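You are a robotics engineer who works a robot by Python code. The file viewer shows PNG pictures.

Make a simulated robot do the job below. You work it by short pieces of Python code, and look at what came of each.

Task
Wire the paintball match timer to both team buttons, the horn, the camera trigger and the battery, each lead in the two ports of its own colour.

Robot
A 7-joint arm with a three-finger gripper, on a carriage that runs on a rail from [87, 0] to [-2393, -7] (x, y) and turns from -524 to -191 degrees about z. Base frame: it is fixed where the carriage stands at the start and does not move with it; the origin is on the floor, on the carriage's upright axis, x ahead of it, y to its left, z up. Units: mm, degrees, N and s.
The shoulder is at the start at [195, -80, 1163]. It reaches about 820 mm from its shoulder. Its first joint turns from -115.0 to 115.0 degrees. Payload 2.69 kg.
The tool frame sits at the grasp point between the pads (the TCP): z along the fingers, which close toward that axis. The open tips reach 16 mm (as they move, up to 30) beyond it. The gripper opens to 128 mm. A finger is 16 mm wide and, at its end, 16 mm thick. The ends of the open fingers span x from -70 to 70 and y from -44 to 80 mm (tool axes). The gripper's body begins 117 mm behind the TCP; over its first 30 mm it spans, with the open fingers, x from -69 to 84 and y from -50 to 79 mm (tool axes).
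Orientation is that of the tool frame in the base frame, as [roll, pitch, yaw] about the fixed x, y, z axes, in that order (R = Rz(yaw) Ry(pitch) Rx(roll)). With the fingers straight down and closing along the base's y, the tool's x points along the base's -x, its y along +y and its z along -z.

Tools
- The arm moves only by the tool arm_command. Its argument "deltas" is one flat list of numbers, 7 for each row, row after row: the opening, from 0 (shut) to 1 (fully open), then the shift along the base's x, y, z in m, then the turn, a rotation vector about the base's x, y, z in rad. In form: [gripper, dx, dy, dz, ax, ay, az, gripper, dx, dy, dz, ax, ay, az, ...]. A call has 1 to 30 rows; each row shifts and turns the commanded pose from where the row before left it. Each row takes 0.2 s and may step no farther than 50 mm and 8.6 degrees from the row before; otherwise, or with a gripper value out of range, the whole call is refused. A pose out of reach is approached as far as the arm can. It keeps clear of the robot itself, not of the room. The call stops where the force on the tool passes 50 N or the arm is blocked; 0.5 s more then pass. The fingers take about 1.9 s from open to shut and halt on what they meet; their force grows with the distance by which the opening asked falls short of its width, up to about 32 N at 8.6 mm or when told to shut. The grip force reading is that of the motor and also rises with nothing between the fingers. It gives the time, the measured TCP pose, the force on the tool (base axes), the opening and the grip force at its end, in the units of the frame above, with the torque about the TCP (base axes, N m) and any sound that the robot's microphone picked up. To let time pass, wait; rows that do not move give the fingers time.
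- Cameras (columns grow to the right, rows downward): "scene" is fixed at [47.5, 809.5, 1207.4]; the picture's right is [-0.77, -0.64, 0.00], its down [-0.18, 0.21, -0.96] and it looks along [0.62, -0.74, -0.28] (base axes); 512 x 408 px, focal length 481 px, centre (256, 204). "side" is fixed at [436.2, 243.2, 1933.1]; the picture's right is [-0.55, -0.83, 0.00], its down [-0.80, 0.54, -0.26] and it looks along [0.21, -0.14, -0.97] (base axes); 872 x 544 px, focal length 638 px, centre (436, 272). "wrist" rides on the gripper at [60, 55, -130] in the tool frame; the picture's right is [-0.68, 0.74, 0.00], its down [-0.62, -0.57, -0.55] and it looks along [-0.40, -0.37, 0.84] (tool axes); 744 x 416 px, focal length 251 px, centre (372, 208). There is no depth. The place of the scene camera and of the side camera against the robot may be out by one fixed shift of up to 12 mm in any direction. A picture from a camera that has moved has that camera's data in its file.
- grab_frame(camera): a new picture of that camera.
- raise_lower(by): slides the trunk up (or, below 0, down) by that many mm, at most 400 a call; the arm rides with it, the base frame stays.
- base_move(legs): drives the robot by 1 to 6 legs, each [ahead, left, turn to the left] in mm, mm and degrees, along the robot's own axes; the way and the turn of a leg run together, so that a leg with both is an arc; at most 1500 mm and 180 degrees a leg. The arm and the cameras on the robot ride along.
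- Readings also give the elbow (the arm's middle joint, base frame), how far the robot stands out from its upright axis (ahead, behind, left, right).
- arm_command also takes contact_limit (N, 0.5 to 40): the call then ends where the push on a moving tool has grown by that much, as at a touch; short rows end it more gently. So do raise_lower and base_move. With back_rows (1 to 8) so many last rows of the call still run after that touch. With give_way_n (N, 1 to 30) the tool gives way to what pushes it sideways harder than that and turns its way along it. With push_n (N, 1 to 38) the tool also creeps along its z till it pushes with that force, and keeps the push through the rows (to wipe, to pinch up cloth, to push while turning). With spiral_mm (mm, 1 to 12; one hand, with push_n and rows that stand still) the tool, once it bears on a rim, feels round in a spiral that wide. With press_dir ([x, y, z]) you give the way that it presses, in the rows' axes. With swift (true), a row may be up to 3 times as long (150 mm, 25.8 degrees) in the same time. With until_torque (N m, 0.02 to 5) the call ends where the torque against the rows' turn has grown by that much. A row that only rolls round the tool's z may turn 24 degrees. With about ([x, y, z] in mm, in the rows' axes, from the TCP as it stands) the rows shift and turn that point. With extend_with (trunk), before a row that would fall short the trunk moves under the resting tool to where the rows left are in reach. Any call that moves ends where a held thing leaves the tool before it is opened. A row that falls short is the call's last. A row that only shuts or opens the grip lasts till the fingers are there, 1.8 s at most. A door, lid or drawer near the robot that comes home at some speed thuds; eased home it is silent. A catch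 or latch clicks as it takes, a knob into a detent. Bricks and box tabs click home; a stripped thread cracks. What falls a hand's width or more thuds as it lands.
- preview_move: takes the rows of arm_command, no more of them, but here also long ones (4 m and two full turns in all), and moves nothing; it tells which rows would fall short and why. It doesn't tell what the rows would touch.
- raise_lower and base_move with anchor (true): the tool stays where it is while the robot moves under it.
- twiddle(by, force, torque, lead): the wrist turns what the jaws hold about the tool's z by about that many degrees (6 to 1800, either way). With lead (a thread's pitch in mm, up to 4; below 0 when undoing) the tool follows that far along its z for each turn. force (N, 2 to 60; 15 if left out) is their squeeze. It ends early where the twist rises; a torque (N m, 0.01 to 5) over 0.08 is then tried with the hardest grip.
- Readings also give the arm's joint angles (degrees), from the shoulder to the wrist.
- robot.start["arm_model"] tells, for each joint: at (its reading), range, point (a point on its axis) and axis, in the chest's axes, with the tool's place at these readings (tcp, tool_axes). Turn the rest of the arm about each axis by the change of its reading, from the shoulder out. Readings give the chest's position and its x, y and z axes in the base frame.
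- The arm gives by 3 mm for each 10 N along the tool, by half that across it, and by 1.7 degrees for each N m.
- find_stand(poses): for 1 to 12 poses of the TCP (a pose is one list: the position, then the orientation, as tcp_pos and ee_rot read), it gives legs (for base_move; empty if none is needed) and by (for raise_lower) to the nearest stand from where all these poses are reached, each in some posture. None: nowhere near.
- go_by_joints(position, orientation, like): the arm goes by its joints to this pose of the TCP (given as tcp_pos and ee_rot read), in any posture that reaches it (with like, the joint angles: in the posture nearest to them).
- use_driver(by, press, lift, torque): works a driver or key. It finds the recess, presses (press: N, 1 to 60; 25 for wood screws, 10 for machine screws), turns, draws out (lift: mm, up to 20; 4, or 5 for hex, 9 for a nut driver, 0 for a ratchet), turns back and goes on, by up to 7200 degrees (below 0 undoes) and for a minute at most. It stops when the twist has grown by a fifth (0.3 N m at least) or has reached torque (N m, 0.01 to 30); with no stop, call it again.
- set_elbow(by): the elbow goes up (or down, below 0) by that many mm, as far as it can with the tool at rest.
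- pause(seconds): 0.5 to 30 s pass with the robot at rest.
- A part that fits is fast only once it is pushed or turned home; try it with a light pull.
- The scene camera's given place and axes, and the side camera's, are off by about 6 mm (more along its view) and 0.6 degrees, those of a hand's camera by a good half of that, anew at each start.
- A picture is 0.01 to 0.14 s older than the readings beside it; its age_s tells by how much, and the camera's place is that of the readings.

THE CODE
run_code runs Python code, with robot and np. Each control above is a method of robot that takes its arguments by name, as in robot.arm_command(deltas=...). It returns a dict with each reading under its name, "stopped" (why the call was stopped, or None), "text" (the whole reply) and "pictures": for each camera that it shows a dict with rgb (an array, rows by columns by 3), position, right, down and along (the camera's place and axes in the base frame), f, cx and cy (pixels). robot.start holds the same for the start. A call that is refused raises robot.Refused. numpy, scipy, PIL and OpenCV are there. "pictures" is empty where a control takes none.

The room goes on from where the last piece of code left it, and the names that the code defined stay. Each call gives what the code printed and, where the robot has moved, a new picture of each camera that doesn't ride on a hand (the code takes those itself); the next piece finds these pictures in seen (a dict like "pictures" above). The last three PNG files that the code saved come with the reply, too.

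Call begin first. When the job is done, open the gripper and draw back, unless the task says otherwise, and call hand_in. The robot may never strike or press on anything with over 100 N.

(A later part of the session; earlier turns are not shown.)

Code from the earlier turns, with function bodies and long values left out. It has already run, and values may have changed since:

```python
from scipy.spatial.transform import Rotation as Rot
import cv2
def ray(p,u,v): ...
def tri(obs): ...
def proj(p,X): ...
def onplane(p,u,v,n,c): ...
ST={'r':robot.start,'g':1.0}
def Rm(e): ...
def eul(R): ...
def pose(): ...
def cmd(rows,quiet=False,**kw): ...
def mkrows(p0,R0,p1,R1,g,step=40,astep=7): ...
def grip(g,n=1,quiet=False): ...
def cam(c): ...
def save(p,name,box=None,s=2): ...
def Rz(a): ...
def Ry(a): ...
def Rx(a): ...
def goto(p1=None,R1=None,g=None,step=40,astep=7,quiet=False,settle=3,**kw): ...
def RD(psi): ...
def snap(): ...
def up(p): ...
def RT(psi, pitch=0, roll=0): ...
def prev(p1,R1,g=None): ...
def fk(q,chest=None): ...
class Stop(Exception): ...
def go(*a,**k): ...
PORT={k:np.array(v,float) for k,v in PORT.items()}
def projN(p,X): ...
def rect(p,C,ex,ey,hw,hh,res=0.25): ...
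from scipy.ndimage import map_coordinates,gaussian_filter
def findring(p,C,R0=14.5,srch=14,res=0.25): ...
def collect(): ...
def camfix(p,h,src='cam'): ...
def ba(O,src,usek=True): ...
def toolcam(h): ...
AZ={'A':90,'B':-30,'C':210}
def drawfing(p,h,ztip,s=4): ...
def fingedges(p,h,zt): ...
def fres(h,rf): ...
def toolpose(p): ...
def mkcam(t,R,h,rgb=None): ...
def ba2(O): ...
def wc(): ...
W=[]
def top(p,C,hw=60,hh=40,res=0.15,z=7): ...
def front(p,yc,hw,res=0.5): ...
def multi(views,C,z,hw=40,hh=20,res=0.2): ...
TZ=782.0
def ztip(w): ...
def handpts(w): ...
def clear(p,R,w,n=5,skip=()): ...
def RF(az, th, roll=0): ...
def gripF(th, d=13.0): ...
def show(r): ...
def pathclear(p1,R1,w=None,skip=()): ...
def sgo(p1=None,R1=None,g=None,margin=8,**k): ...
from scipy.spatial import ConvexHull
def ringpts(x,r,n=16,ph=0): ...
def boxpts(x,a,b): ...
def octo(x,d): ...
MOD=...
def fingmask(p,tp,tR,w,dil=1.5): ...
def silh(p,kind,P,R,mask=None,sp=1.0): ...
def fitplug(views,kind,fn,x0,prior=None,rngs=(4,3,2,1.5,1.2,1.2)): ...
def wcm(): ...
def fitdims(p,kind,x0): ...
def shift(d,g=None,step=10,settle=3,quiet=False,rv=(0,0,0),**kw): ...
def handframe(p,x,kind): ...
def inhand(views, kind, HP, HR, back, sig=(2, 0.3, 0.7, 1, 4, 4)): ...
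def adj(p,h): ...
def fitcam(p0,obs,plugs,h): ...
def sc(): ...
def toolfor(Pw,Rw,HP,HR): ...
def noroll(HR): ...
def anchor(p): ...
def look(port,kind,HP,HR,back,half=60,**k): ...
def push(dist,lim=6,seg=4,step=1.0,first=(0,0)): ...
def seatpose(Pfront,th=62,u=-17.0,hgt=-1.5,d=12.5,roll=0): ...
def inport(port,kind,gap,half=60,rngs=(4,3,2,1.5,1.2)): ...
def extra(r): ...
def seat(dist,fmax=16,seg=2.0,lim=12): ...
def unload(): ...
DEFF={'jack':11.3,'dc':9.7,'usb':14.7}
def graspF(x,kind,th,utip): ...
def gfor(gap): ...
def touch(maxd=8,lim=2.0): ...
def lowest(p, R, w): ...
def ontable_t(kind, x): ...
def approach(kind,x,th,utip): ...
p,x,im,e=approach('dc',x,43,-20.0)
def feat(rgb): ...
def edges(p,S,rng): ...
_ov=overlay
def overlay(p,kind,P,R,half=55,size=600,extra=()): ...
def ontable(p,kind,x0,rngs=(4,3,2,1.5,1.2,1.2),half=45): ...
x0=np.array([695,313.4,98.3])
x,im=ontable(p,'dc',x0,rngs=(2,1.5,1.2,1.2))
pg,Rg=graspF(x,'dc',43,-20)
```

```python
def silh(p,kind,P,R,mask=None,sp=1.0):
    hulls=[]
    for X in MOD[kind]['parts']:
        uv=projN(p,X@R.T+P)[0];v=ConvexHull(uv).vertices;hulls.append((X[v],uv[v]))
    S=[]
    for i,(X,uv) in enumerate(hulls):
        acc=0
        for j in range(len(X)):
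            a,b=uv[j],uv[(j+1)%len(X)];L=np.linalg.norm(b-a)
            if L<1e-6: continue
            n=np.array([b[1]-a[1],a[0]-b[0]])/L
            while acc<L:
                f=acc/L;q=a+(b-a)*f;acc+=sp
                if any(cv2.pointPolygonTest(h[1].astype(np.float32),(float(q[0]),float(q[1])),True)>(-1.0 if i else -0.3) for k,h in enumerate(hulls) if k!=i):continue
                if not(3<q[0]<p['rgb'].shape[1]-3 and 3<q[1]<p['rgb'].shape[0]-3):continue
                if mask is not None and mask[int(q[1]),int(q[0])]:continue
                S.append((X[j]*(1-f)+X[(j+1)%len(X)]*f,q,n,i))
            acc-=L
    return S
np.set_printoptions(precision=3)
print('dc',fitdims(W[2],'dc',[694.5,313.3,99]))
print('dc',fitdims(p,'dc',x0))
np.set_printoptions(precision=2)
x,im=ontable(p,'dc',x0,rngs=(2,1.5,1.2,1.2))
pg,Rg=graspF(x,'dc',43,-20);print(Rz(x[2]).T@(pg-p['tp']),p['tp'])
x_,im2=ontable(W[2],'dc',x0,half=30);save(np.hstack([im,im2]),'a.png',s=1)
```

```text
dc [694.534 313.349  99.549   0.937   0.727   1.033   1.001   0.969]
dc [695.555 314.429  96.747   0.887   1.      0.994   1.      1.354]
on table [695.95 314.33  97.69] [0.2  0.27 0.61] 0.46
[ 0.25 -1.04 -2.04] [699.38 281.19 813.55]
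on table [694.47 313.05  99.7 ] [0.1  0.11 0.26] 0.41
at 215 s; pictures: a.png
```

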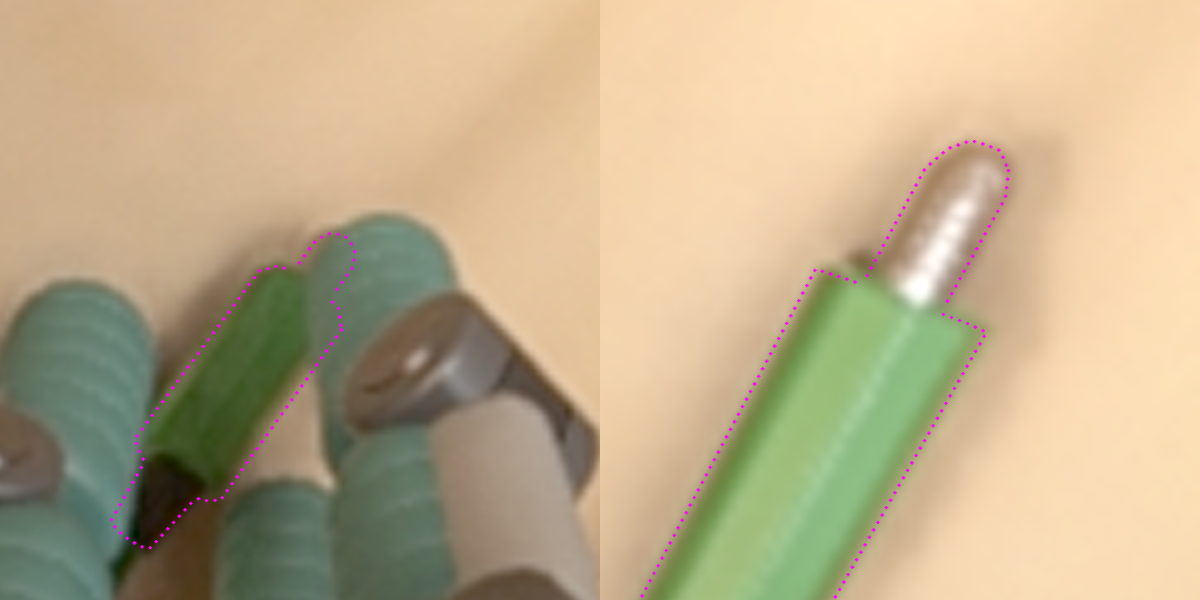

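```python
MOD['dc']=dict(L=26,pin=9.4,d=10.2,h=10.2,parts=[np.vstack([octo(0,10.1),octo(-25.8,10.1)]),np.vstack([ringpts(0,2.65),ringpts(7.2,2.65),ringpts(8.6,2.0),ringpts(9.4,1.0)]),np.vstack([ringpts(-25.8,3.6),ringpts(-34.8,2.6)])]);DEFF['dc']=9.1
def closeon(kind,x,e):
    d=MOD[kind]['d']
    shift([e[0],e[1],0.4],settle=2,quiet=True)
    grip(gfor(d+2.0),3,quiet=True)
    touch(4)
    p,x,im=ontable_t(kind,x)
    cmd([[gfor(d-2),0,0,-0.0005,0,0,0],[gfor(d-2),0,0,0,0,0,0],[0,0,0,0,0,0,0],[0,0,0,0,0,0,0],[0,0,0,0,0,0,0]])
    return p,x,im
x,im=ontable(p,'dc',x0,rngs=(2,1.5,1.2,1.2));pg,Rg=graspF(x,'dc',43,-20.6);e=pg-p['tp'];print(e)
p1,x1,im1=closeon('dc',x,e)
p2=wcm();x2,im2=ontable(p2,'dc',x1,rngs=(2,1.5,1.2,1.2))
shift([0,0,15],step=3)
p3=wcm();HP,HR=handframe(p2,x2,'dc');im3=overlay(p3,'dc',p3['tp']+p3['tR']@HP,p3['tR']@HR,45)
print(HP,HR[:,0]);save(np.hstack([im1,im2,im3]),'a.png',s=1)
```

```text
on table [695.69 314.6   98.25] [0.2  0.38 0.61] 0.52
[ 1.15  0.04 -2.23]
touch True [700.3, 280.1, 811.7] [0.34, 0.19, 0.45]
dz 0.85
on table [696.74 314.27  94.56] [0.22 0.44 1.35] 0.5
t 224.9 pos [700.0, 279.7, 811.3] rot [136.9, 0.1, -171.6] F [0.1, 0.14, -0.03] T [-0.03, -0.02, -0.02] w 13.2 gf 31.7 q [-24.4, 21.1, 77.8, 68.7, -106.2, -64.2, 149.6] stop None
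on table [693.4  325.53 100.29] [0.46 0.25 1.27] 0.0
t 227.3 pos [701.4, 278.8, 826.6] rot [136.9, 0.1, -171.6] F [0.1, -0.09, -0.11] T [0.01, 0.01, -0.03] w 13.2 gf 31.5 q [-24.3, 20.9, 75.4, 70.1, -106.5, -64.8, 150.7] stop None
[ 0.47 17.57 49.17] [0.03 0.73 0.68]
at 228 s; pictures: scene, side, a.png
```

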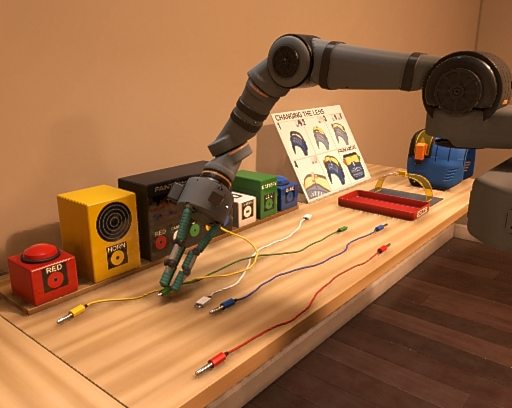

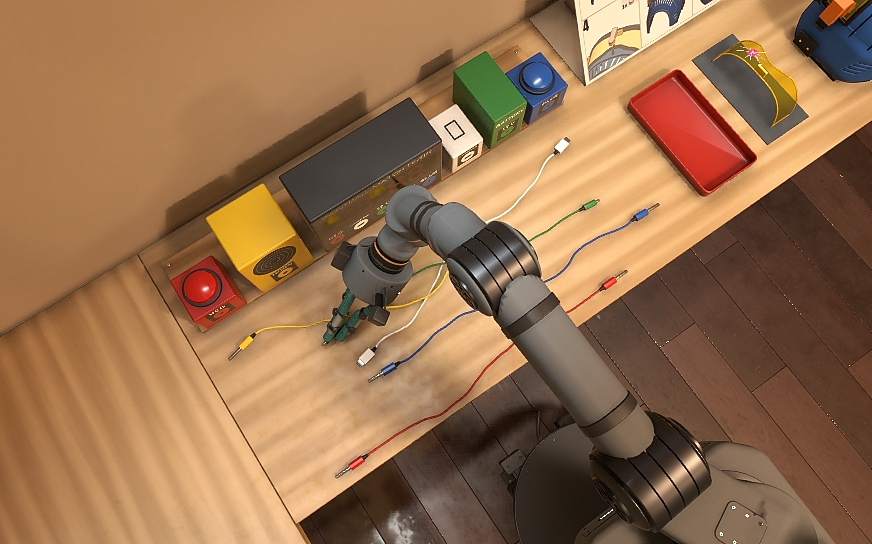

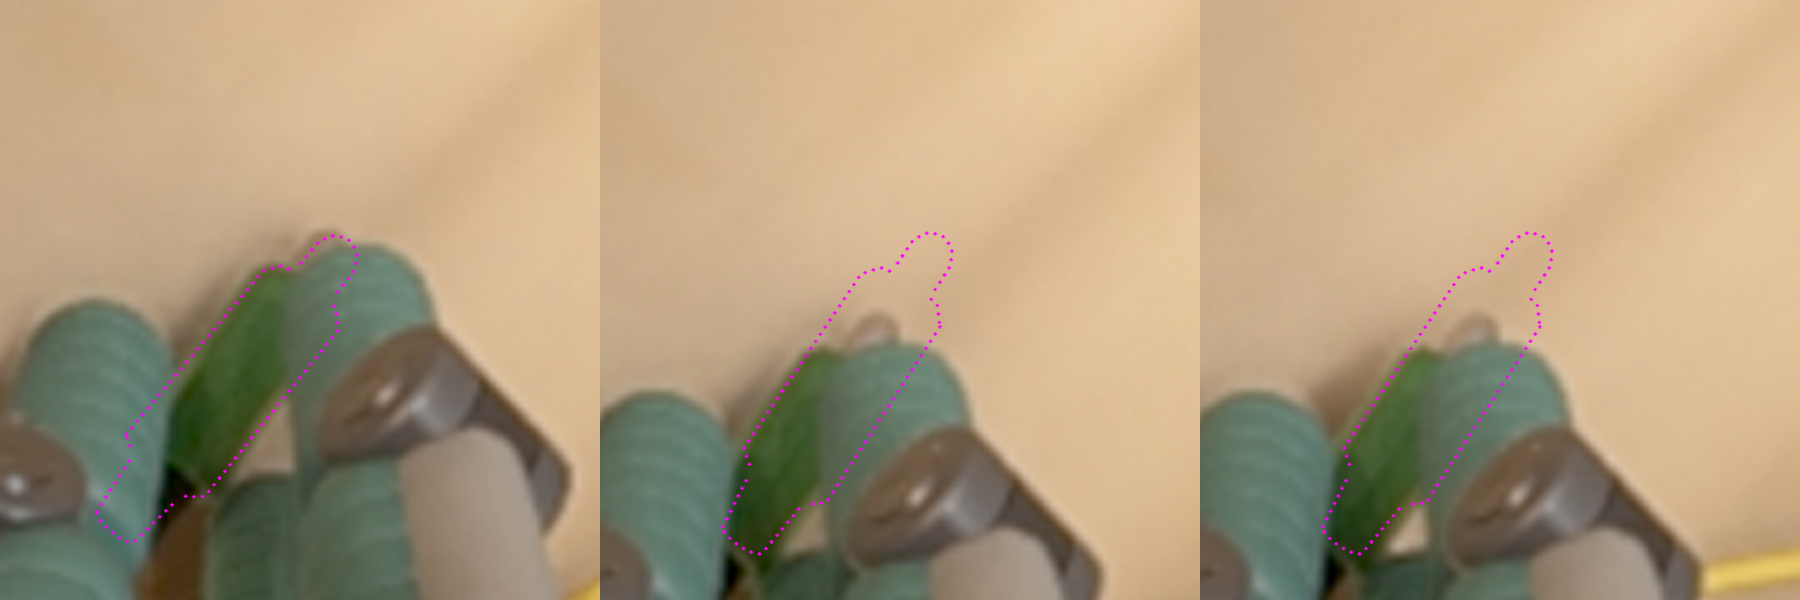

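```python
def fingmask(p,tp,tR,w,dil=1.2):
    s=4;m=np.zeros((p['rgb'].shape[0]*s,p['rgb'].shape[1]*s),np.uint8);Rr=w/2+8;zt=ztip(w)
    for k,X in handpts(w).items():
        if k[0]=='f':
            a=np.radians(AZ[k[1]]);c=np.array([Rr*np.cos(a),Rr*np.sin(a),0]);t=np.linspace(0,2*np.pi,24,endpoint=False);ci=np.c_[np.cos(t),np.sin(t),0*t]
            gs=[np.vstack([c+r*ci+[0,0,z] for r,z in((6.3,zt-1.0),(7.5,zt-3.2),(7.8,zt-8),(7.9,zt-85))])]
        elif k[0]=='k': gs=[X[:48],X[48:96],X[96:]]
        else: continue
        for g in gs:
            uv,z=projN(p,g@tR.T+tp)
            if (z<5).any(): uv=uv[z>5]
            if len(uv)>2: cv2.fillConvexPoly(m,cv2.convexHull(np.round(np.clip(uv*s-0.5,-2e4,2e4)).astype(np.int32)),1)
    return cv2.dilate(m,np.ones((int(2*dil*s)+1,)*2,np.uint8))[s//2::s,s//2::s]>0
def inhand(views,kind,HP,HR,back,sig=(1,0.25,0.5,1,2,2),rngs=(2.5,2,1.5,1.2,1.2)):
    tp,tR=views[0]['tp'],views[0]['tR'];b=np.array([-back,0,0.])
    def hp(x):
        R=HR@Rot.from_rotvec(np.radians(x[3:])).as_matrix();return HP+HR@(b+x[:3])-R@b,R
    def fn(x):
        P,R=hp(x);return tp+tR@P,tR@R
    x,sd,md=fitplug(views,kind,fn,np.zeros(6),prior=lambda x:np.repeat(0.2*x/np.array(sig),4),rngs=rngs)
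    print('in hand d',x,'sd',sd,round(md,2));return hp(x),fn(x)
def nominal(kind,th,utip,w,lift=0.3):
    t=np.radians(th);R=RF(0,th);Rr=w/2+8;hz=8*np.sin(t)-2*(np.sin(t)+np.cos(t)-1)+lift
    P=np.array([0,-Rr/2,ztip(w)])+R.T@np.array([-utip,0,MOD[kind]['h']/2-hz]);return P,R.T.copy()
HP,HR=nominal('dc',43,-20.6,13.2);print(HP)
p3=wcm();im0=overlay(p3,'dc',p3['tp']+p3['tR']@HP,p3['tR']@HR,35)
(P1,R1),(Pw,Rw)=inhand([p3],'dc',HP,HR,22.5,sig=(1.5,0.25,0.3,1,0.7,3));im1=overlay(p3,'dc',Pw,Rw,35)
q=dict(p3);q['rgb']=np.where(p3['mask'][...,None],p3['rgb']//2,p3['rgb']);im2=overlay(q,'dc',Pw,Rw,35)
save(np.hstack([im0,im1,im2]),'a.png',s=1)
```

```text
[-0.    7.88 40.96]
in hand d [ 1.12  0.15 -0.21 -0.15  0.27 -2.83] sd [0.41 0.26 0.41 1.26 0.9  0.95] 0.24
at 230 s; pictures: a.png
```

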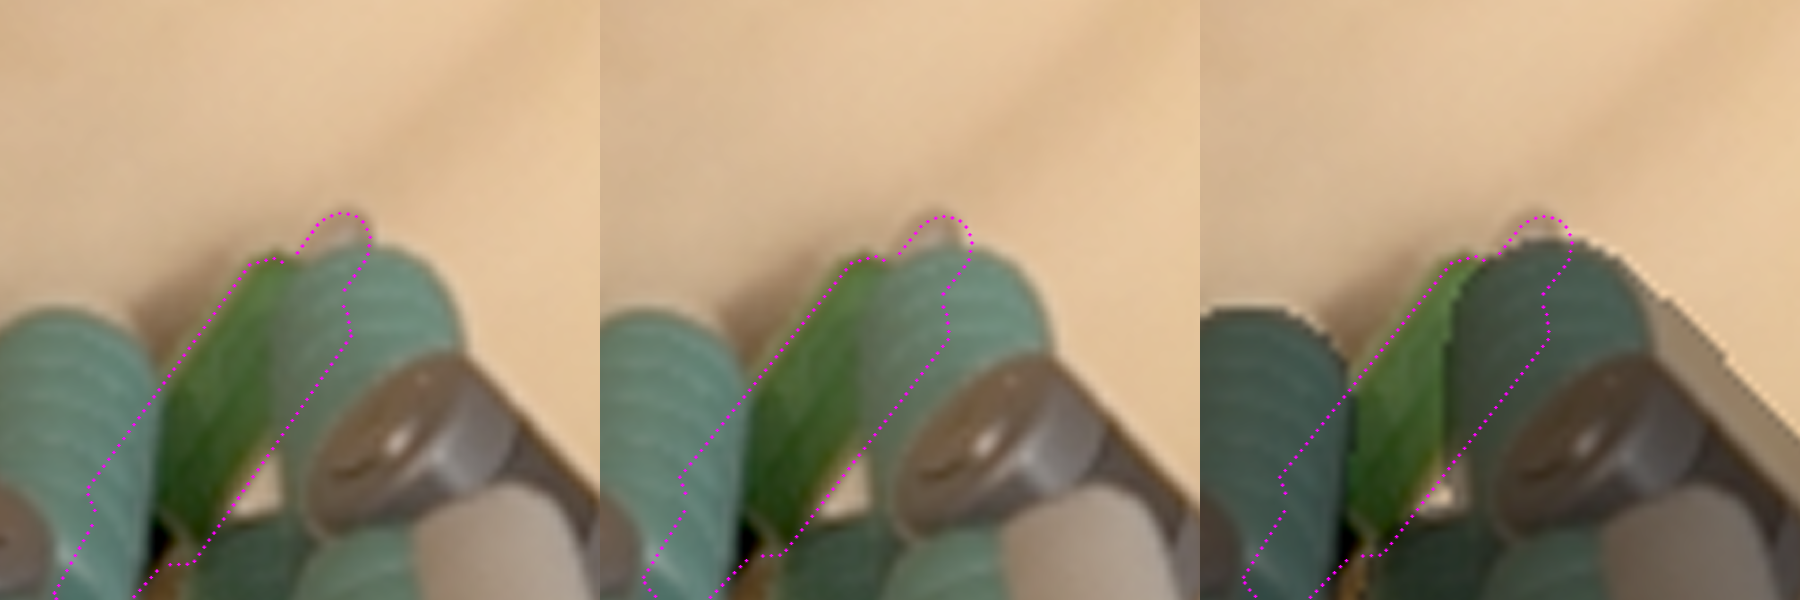

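```python
HP=HP+HR@np.array([0.9,0.2,0])
def carry(P,az,pitch=0,roll=0,**k):
    pt,Rt=toolfor(np.array(P,float),Rz(az)@Ry(pitch)@Rx(roll),HP,HR);k.setdefault('step',15);k.setdefault('astep',4)
    return sgo(pt,Rt,**k)
carry([660,300,820],110)
carry([595,250,825],118)
```

```text
t 233.3 pos [670.4, 269.1, 843.4] rot [136.7, -0.2, -159.8] F [-0.35, -0.01, -0.01] T [0.0, 0.03, 0.04] w 13.2 gf 32.1 q [-21.8, 17.9, 73.7, 69.2, -111.7, -73.4, 151.5] stop None
t 235.7 pos [613.5, 219.1, 850.0] rot [137.1, 0.1, -152.1] F [-0.49, 0.0, -0.21] T [0.03, 0.02, 0.0] w 13.2 gf 32.0 q [-22.0, 23.2, 66.9, 85.3, -117.2, -71.0, 137.5] stop None
at 236 s; pictures: scene, side
```

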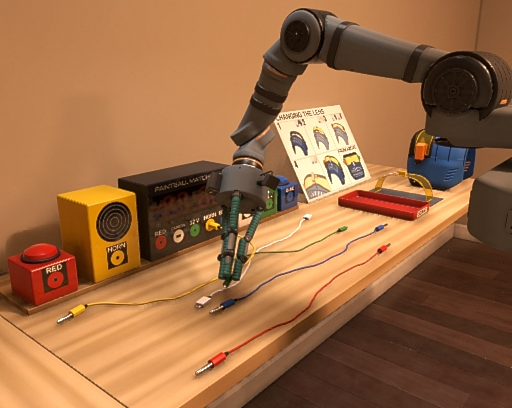

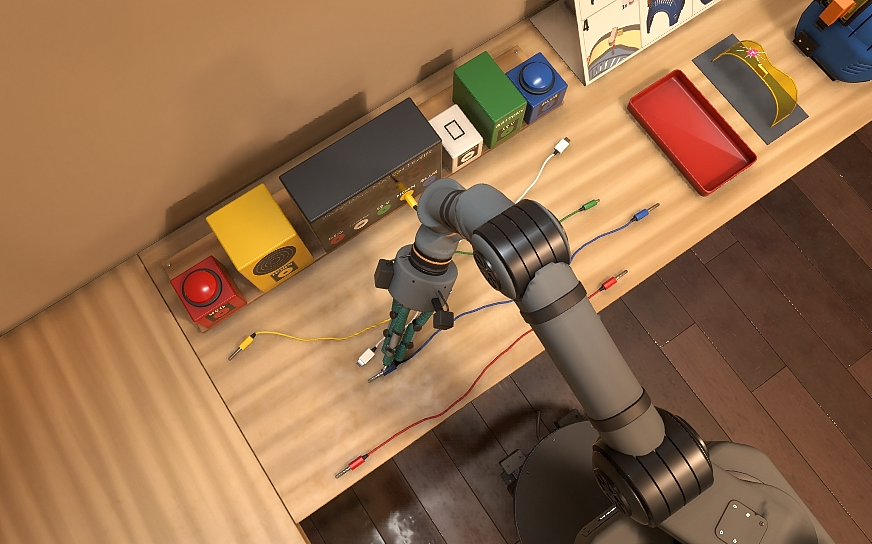

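```python
p=wc();save(p,'a.png',s=1.5);save(seen['scene'],'b.png',box=(120,200,340,340),s=5)
```

```text
at 238 s; pictures: a.png, b.png
```

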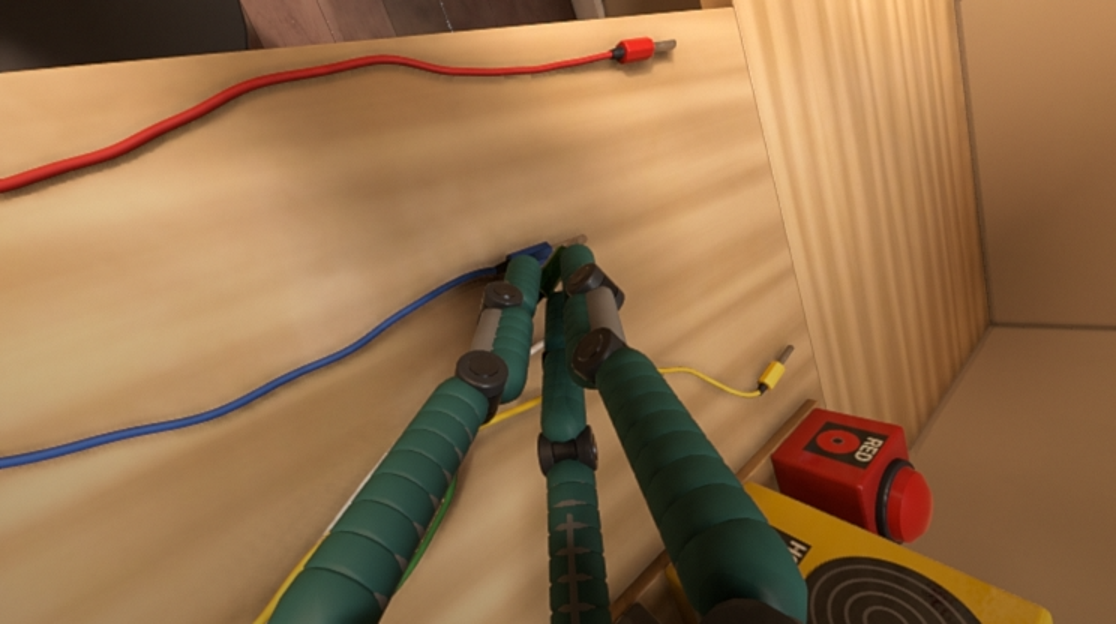

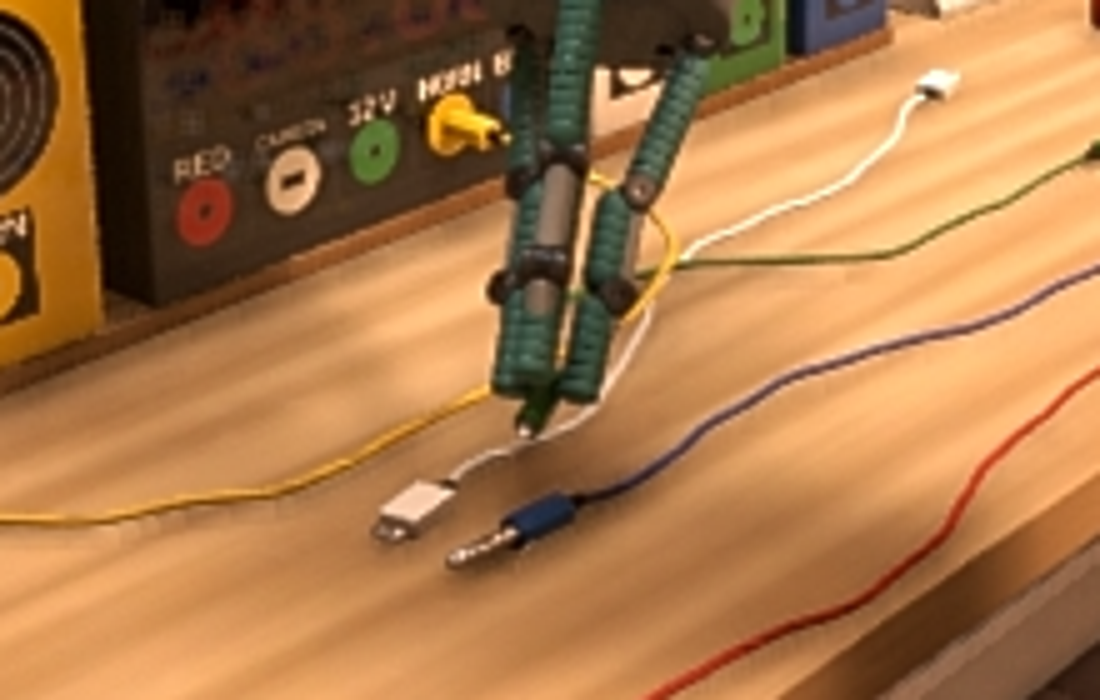

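```python
carry([545,190,822],112)
carry([545,140,825],85)
save(cam('scene'),'b.png',box=(120,200,400,380),s=4)
```

```text
t 242.0 pos [556.4, 158.1, 845.7] rot [137.0, 0.1, -157.9] F [-0.46, -0.39, -0.14] T [-0.03, -0.02, 0.01] w 13.2 gf 31.9 q [-25.4, 39.2, 62.1, 104.5, -119.1, -60.4, 120.0] stop None
t 244.6 pos [541.0, 106.3, 852.1] rot [137.3, -0.2, 175.2] F [0.05, 0.01, 0.19] T [0.02, -0.02, 0.0] w 13.2 gf 32.1 q [-27.4, 59.7, 57.7, 123.2, -103.9, -49.1, 101.9] stop None
at 245 s; pictures: scene, side, b.png
```

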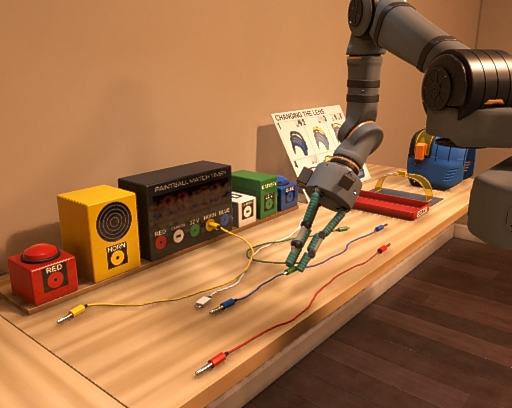

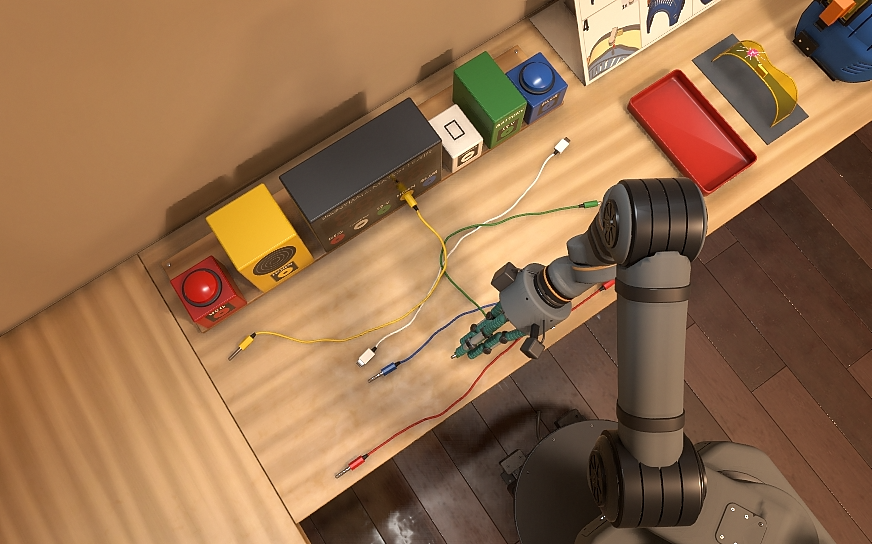

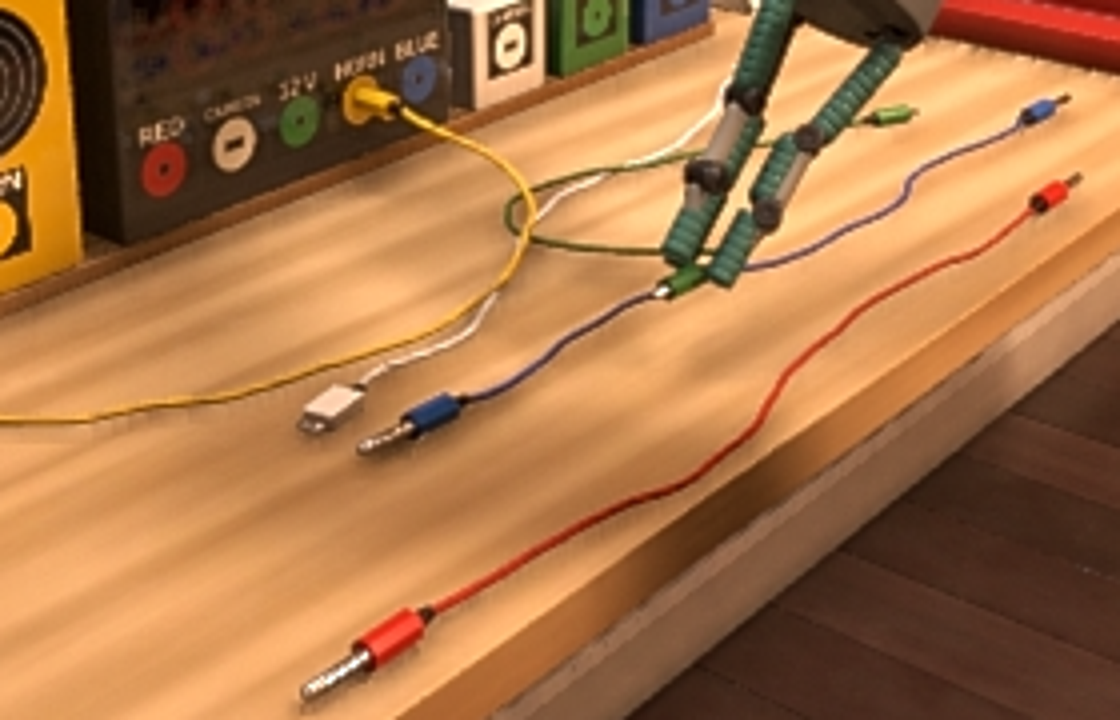

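```python
carry([630,170,860],55)
carry([720,140,865],20)
carry([780,100,850],0)
carry(PORT['t12']-[9.4+14,0,0],0,step=8)
def look(port,kind,HP,HR,back,half=45,**k):
    p=anchor(wcm());q=sc();q['mask']=fingmask(q,p['tp'],p['tR'],p['w'],0.6)
    (P1,R1),(Pw,Rw)=inhand([p,q],kind,HP,HR,back,**k)
    tip=Pw+MOD[kind]['pin']*Rw[:,0];tip0=p['tp']+p['tR']@(HP+MOD[kind]['pin']*HR[:,0])
    print('tip-port',tip-PORT[port],'(unfitted',tip0-PORT[port],') rpy',eul(Rw))
    im=np.hstack([overlay(p,kind,Pw,Rw,half,extra=[PORT[port]]),overlay(q,kind,Pw,Rw,half/2,extra=[PORT[port]])])
    return dict(p=p,q=q,HP=P1,HR=R1,P=Pw,R=Rw,err=tip-PORT[port],err0=tip0-PORT[port],im=im)
L=look('t12','dc',HP,HR,23.5);save(L['im'],'a.png',s=1)
```

```text
t 249.6 pos [614.4, 142.2, 885.0] rot [136.9, -0.1, 144.9] F [0.25, 0.27, -0.42] T [-0.03, 0.01, 0.01] w 13.2 gf 32.3 q [-43.7, 69.8, 50.0, 129.5, -68.6, -50.1, 104.1] stop None
t 252.6 pos [687.7, 128.5, 887.4] rot [136.8, 0.4, 110.0] F [-0.33, 0.04, 0.44] T [0.06, -0.04, 0.0] w 13.2 gf 31.9 q [-63.7, 78.3, 51.9, 121.8, -27.0, -44.3, 106.8] stop None
t 255.0 pos [743.3, 98.0, 875.5] rot [137.0, -0.3, 90.1] F [0.21, -0.17, -0.41] T [0.01, 0.02, 0.02] w 13.2 gf 31.9 q [-65.9, 73.7, 56.6, 108.6, -3.5, -32.9, 103.3] stop None
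t 257.4 pos [778.7, 98.6, 855.8] rot [136.8, 0.1, 89.6] F [0.36, 0.25, -0.48] T [-0.06, -0.02, 0.0] w 13.2 gf 32.0 q [-61.9, 68.0, 62.6, 99.4, -1.6, -29.2, 101.4] stop None
anchor ['tRED', 't12', 'tHORN', 'tBLUE'] [-0.04 -0.16  0.36]
in hand d [ 0.32 -0.21 -0.52 -0.22  0.83 -1.23] sd [0.44 0.23 0.5  1.27 1.41 0.74] 0.19
tip-port [-13.07  -0.37  -0.33] (unfitted [-13.37   0.55   0.66] ) rpy [-0.27  0.64 -1.58]
at 259 s; pictures: scene, side, a.png
```

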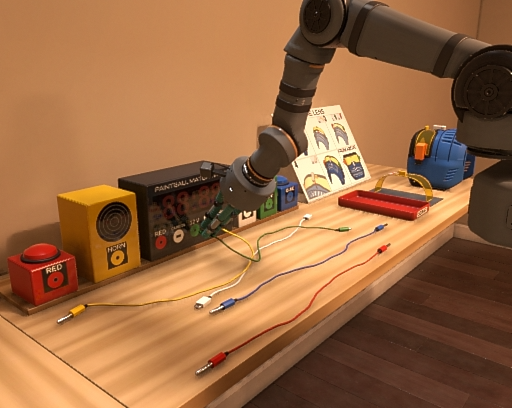

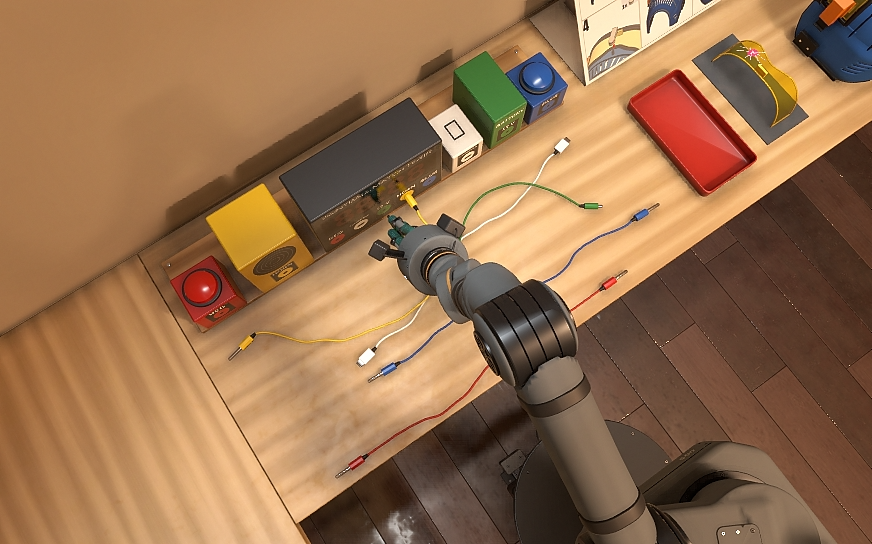

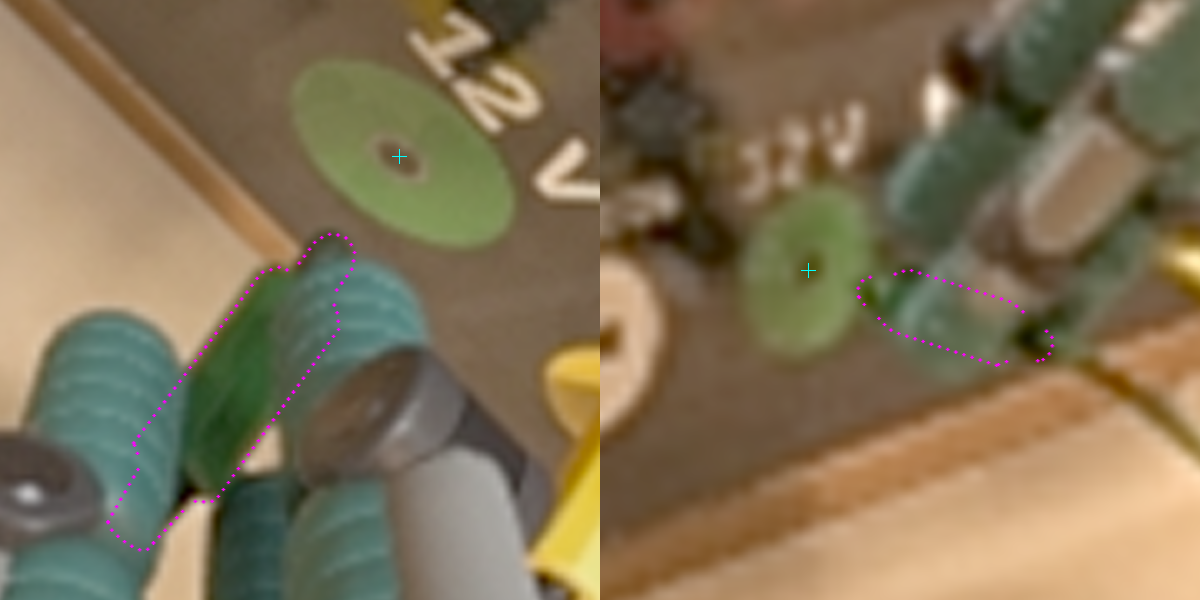

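```python
e=(L['err']+L['err0'])/2
shift(np.array([-3.5,0,0])-e,step=2,contact_limit=3,quiet=True)
L=look('t12','dc',HP,HR,23.5);e=(L['err']+L['err0'])/2
r=push(8,lim=5,seg=2,first=(-e[1],-e[2]))
L2=look('t12','dc',HP,HR,23.5);save(np.vstack([L['im'],L2['im']]),'a.png',s=0.8)
```

```text
anchor ['tRED', 'tCAM', 't12', 'tHORN', 'tBLUE'] [-0.35  0.37  0.67]
in hand d [ 0.29 -0.05 -0.05 -0.03  2.   -0.89] sd [0.47 0.19 0.43 1.24 1.47 0.6 ] 0.11
tip-port [-2.67 -1.    0.02] (unfitted [-2.94 -0.43  1.21] ) rpy [-0.1   1.8  -1.25]
2 [790.1, 97.3, 855.7] [0.15, 0.4, 0.08] [-0.03, 0.02, -0.02] 13.2 []
4 [790.8, 96.8, 855.7] [-0.11, 0.18, -0.04] [-0.03, -0.01, 0.04] 13.6 []
6 [792.1, 96.3, 856.2] [-2.87, -0.43, 0.5] [-0.01, 0.05, -0.02] 13.6 []
8 [794.0, 97.6, 855.4] [-5.03, 0.55, 0.55] [0.04, 0.08, 0.04] 13.6 []
anchor ['tRED', 't12', 'tBLUE'] [ 0.35 -0.61  0.25]
in hand d [ 0.6  -0.02 -0.11 -0.06  2.36 -0.88] sd [0.42 0.19 0.41 1.24 1.47 0.59] 0.1
tip-port [ 2.93 -0.69 -1.28] (unfitted [ 2.37 -0.15  0.19] ) rpy [-0.03  2.54 -1.17]
at 271 s; pictures: scene, side, a.png
```

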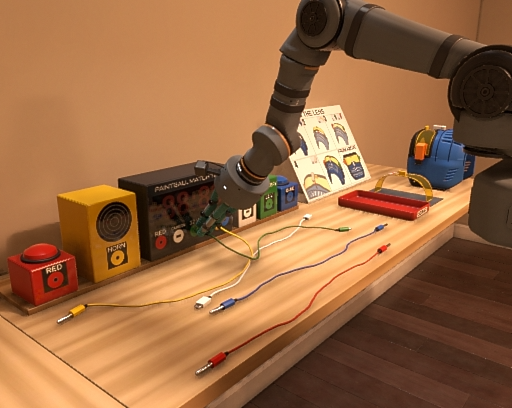

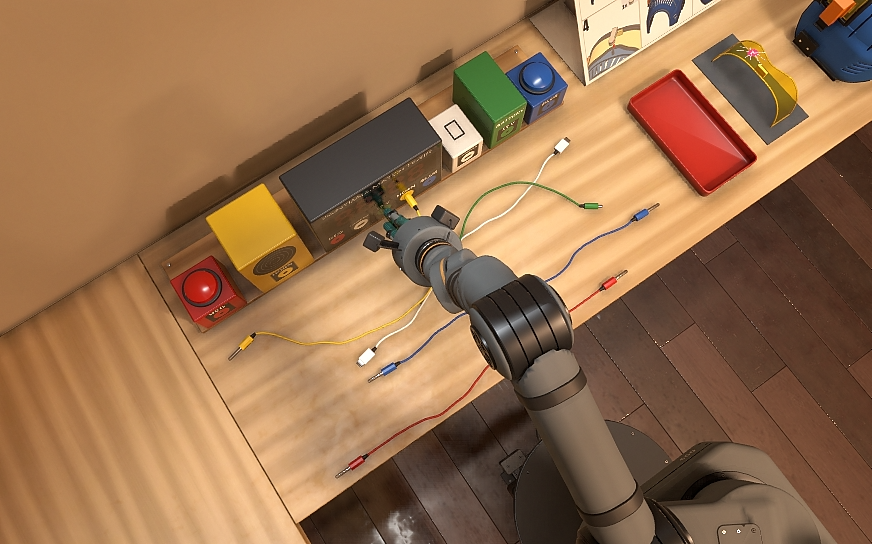

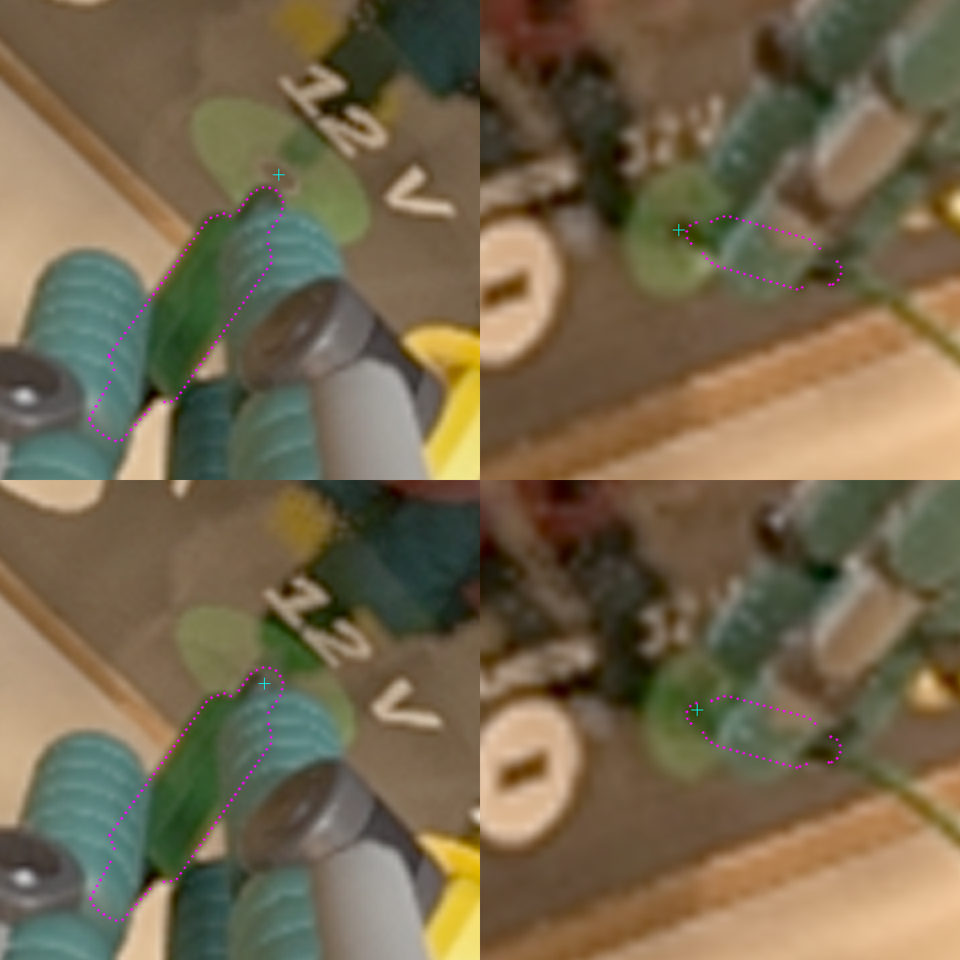

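```python
def seat(dist,fmax=16,seg=2.0,lim=12,after=2):
    done=0;sn=None;n=0
    while done<dist:
        r=shift([seg,0,0],step=1,contact_limit=lim,settle=3,quiet=True);done+=seg;n+=1
        F=r.get('mean force',r['ft_force'])
        print(round(done,1),r['tcp_pos'],F,r['ft_torque'],r['gripper_width'],extra(r))
        if 'snap' in r['text'] or 'click' in r['text']: sn=n
        if r['stopped'] or -F[0]>fmax or abs(F[1])>8 or abs(F[2])>8 or (sn and n-sn>=after): break
    return r
r=seat(12,fmax=13,seg=1.5)
p=anchor(wcm());q=sc();Pw,Rw=p['tp']+p['tR']@HP,p['tR']@HR;print('front-port',Pw-PORT['t12'],clear(p['tp'],p['tR'],p['w'],1))
save(np.hstack([overlay(p,'dc',Pw,Rw,45,extra=[PORT['t12']]),overlay(q,'dc',Pw,Rw,22,extra=[PORT['t12']])]),'a.png',s=1)
```

```text
1.5 [794.4, 96.8, 855.3] [-5.67, 1.35, 0.54] [0.02, 0.11, 0.06] 13.6 []
3.0 [794.7, 97.0, 855.4] [-6.85, -0.14, 0.72] [-0.02, 0.14, -0.01] 13.6 []
4.5 [795.8, 96.9, 856.0] [-8.33, 0.0, 1.44] [0.0, 0.15, -0.05] 13.6 []
6.0 [796.8, 96.3, 856.1] [-10.73, -0.54, 2.13] [0.0, 0.17, -0.03] 13.6 []
7.5 [800.2, 96.7, 854.5] [-8.62, -0.53, 1.55] [0.03, 0.14, -0.03] 13.6 ['heard: snap']
9.0 [801.4, 97.6, 855.4] [-9.02, 0.34, 1.74] [0.04, 0.2, 0.0] 13.3 []
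10.5 [801.5, 97.7, 855.4] [-12.14, -0.19, 2.24] [0.0, 0.15, 0.01] 13.3 []
anchor ['tRED', 'tCAM', 'tBLUE'] [-0.04 -0.35  0.55]
front-port [-0.55  0.05 -0.21] [(np.float64(-0.1), 'fA', 'timer')]
at 284 s; pictures: scene, side, a.png
```

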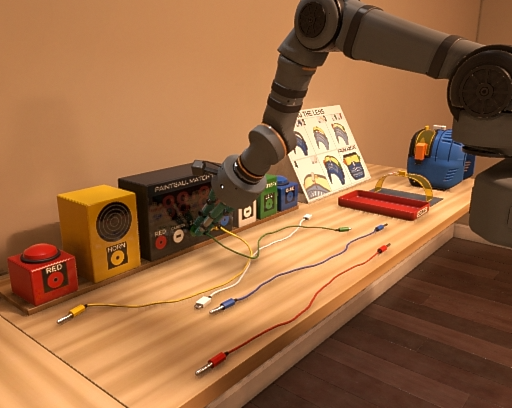

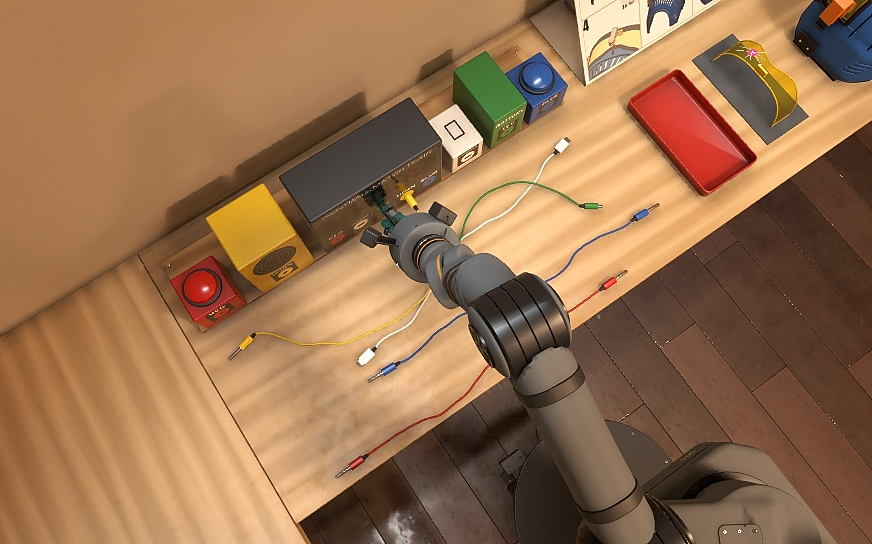

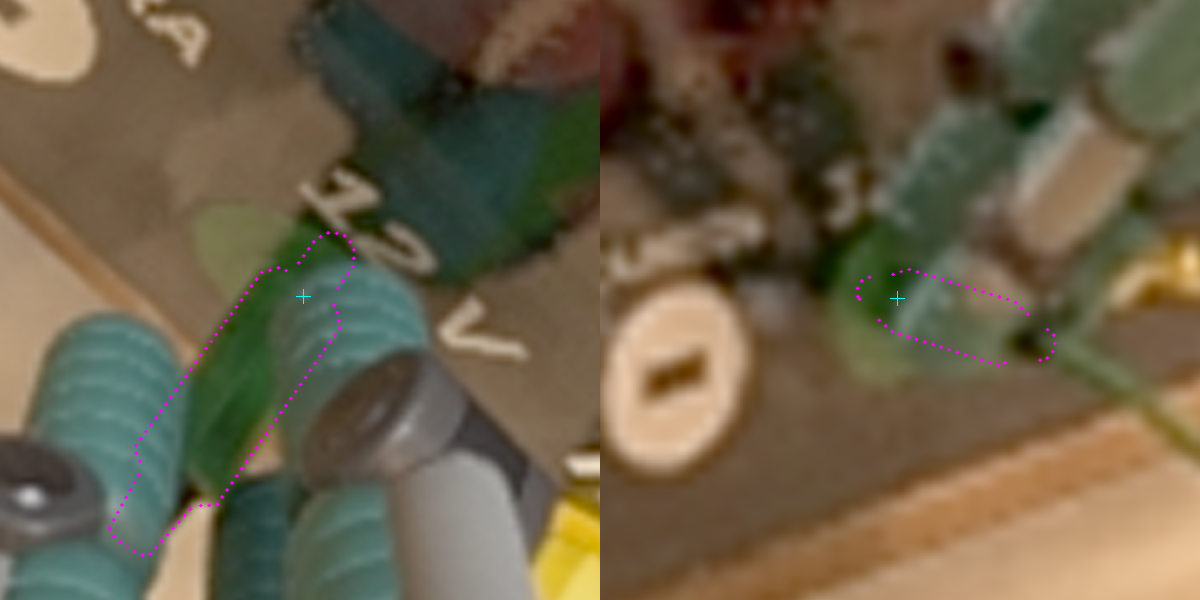

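```python
r=seat(1.4,fmax=18,seg=1.5)
def release(w0=None):
    unload();w0=ST['r']['gripper_width']
    g1=(w0+3.3)/128;g2=(w0+8)/128
    cmd([[(w0-2)/128,0,0,0,0,0,0],[g1,-0.001,0,0,0,0,0],[g1,-0.001,0,0,0,0,0],[g1,0,0,0,0,0,0],[g1,-0.002,0,0,0,0,0],[g2,-0.002,0,0.001,0,0,0],[g2,-0.002,0,0.002,0,0,0],[g2,0,0,0,0,0,0],[g2,0,0,0,0,0,0]])
release()
shift([-4,0,10],step=3,quiet=True)
p,x,im=inport('t12','dc',0.3,half=45,rngs=(2,1.5,1.2))
shift([-15,0,40],step=8)
save(im,'a.png',s=1)
```

```text
1.5 [801.6, 97.7, 855.5] [-14.85, 0.0, 2.96] [0.01, 0.23, 0.01] 13.3 []
unloaded [801.5, 97.8, 855.4] [-1.88, -1.21, -2.29]
t 294.5 pos [791.7, 96.8, 858.6] rot [137.4, 0.1, 89.7] F [0.17, -0.18, 0.23] T [0.0, -0.01, 0.0] w 21.4 gf 0.1 q [-59.3, 64.8, 62.7, 96.8, -2.6, -25.7, 101.0] stop None
anchor ['tRED', 't12', 'tBLUE'] [ 0.57 -0.02  1.11]
gap,pitch,yaw,roll [-0.17  0.19  0.48 -0.89] sd [0.19 1.01 0.42 4.15] 0.2
t 297.9 pos [774.8, 96.6, 909.5] rot [137.4, 0.2, 89.8] F [-0.62, -0.09, 0.14] T [-0.01, -0.04, -0.01] w 21.4 gf 0.0 q [-60.8, 66.7, 52.5, 104.7, -5.1, -23.2, 101.9] stop None
at 298 s; pictures: scene, side, a.png
```

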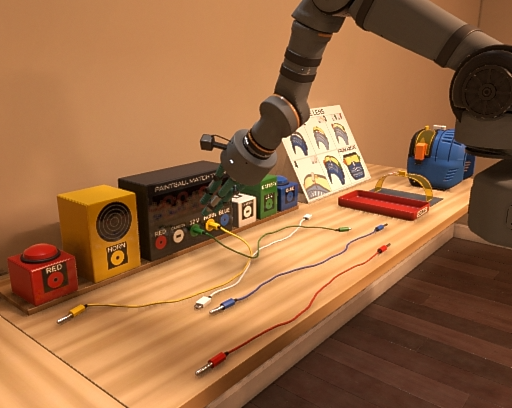

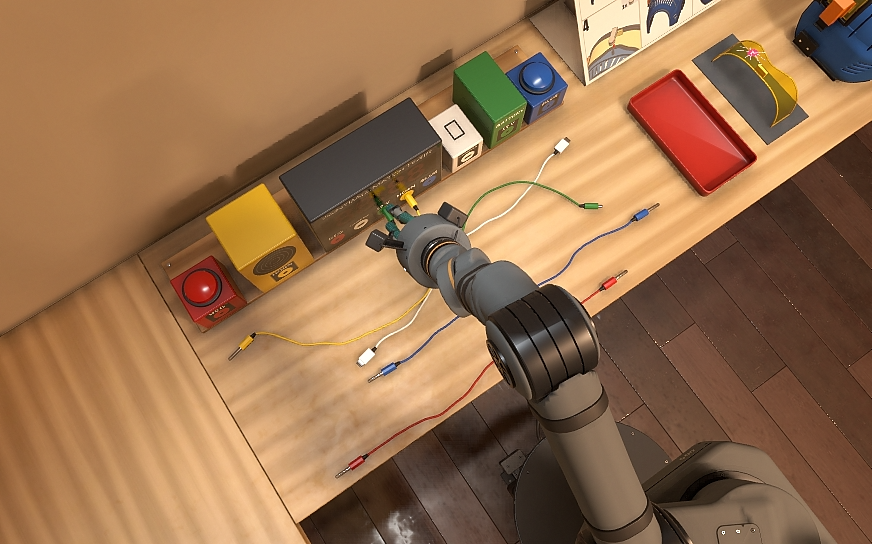

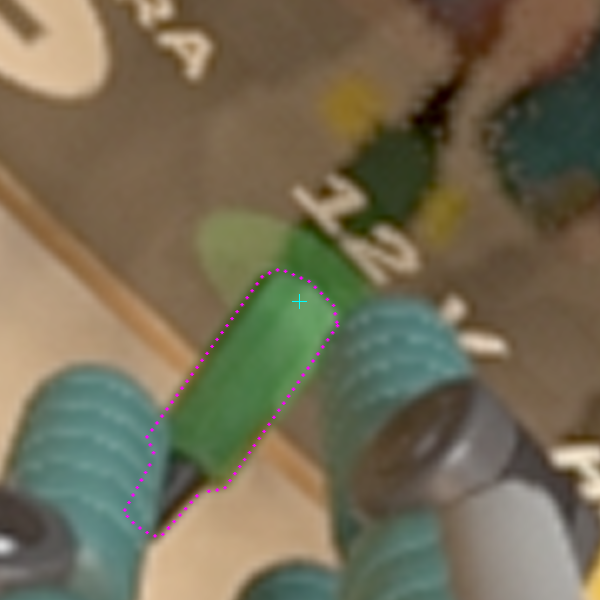

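```python
DEFF['usb']=14.9
sgo([700,130,920],RF(20,45),step=20,astep=4)
sgo([660,200,890],RF(60,48),step=20,astep=4)
x=np.array([633.6,280.1,101.9]);pg,Rg=graspF(x,'usb',50,-21.3);print(pg,gfor(21))
sgo(pg+[0,-10,35],Rg,g=gfor(21),step=20,astep=4)
p=wcm();x,im=ontable(p,'usb',x,half=60);save(np.hstack([im,cv2.resize(rect(seen['side'] if False else p,[640,250,786],[0,-1,0],[-1,0,0],75,75,0.25),(600,600))]),'a.png',s=1)
```

```text
t 299.8 pos [698.6, 129.5, 919.7] rot [134.5, 0.1, 110.1] F [0.05, -0.09, 0.17] T [0.04, -0.01, -0.01] w 21.4 gf 0.1 q [-59.8, 73.8, 45.8, 124.8, -28.9, -44.1, 109.8] stop None
t 302.5 pos [660.0, 201.6, 889.9] rot [132.2, -0.1, 149.9] F [-0.07, 0.09, 0.24] T [0.0, -0.02, 0.0] w 21.4 gf 0.1 q [-41.9, 57.3, 53.8, 120.0, -66.8, -54.2, 112.8] stop None
[641.2  244.02 812.02] 0.2087806243752524
t 305.4 pos [641.6, 232.5, 848.8] rot [130.1, -0.1, -168.1] F [0.34, -0.06, 0.13] T [0.0, -0.01, -0.01] w 25.9 gf 0.1 q [-21.4, 26.3, 69.9, 87.9, -102.3, -69.5, 134.0] stop None
on table [633.61 279.74 101.76] [0.15 0.22 0.79] 0.05
at 305 s; pictures: scene, side, a.png
```

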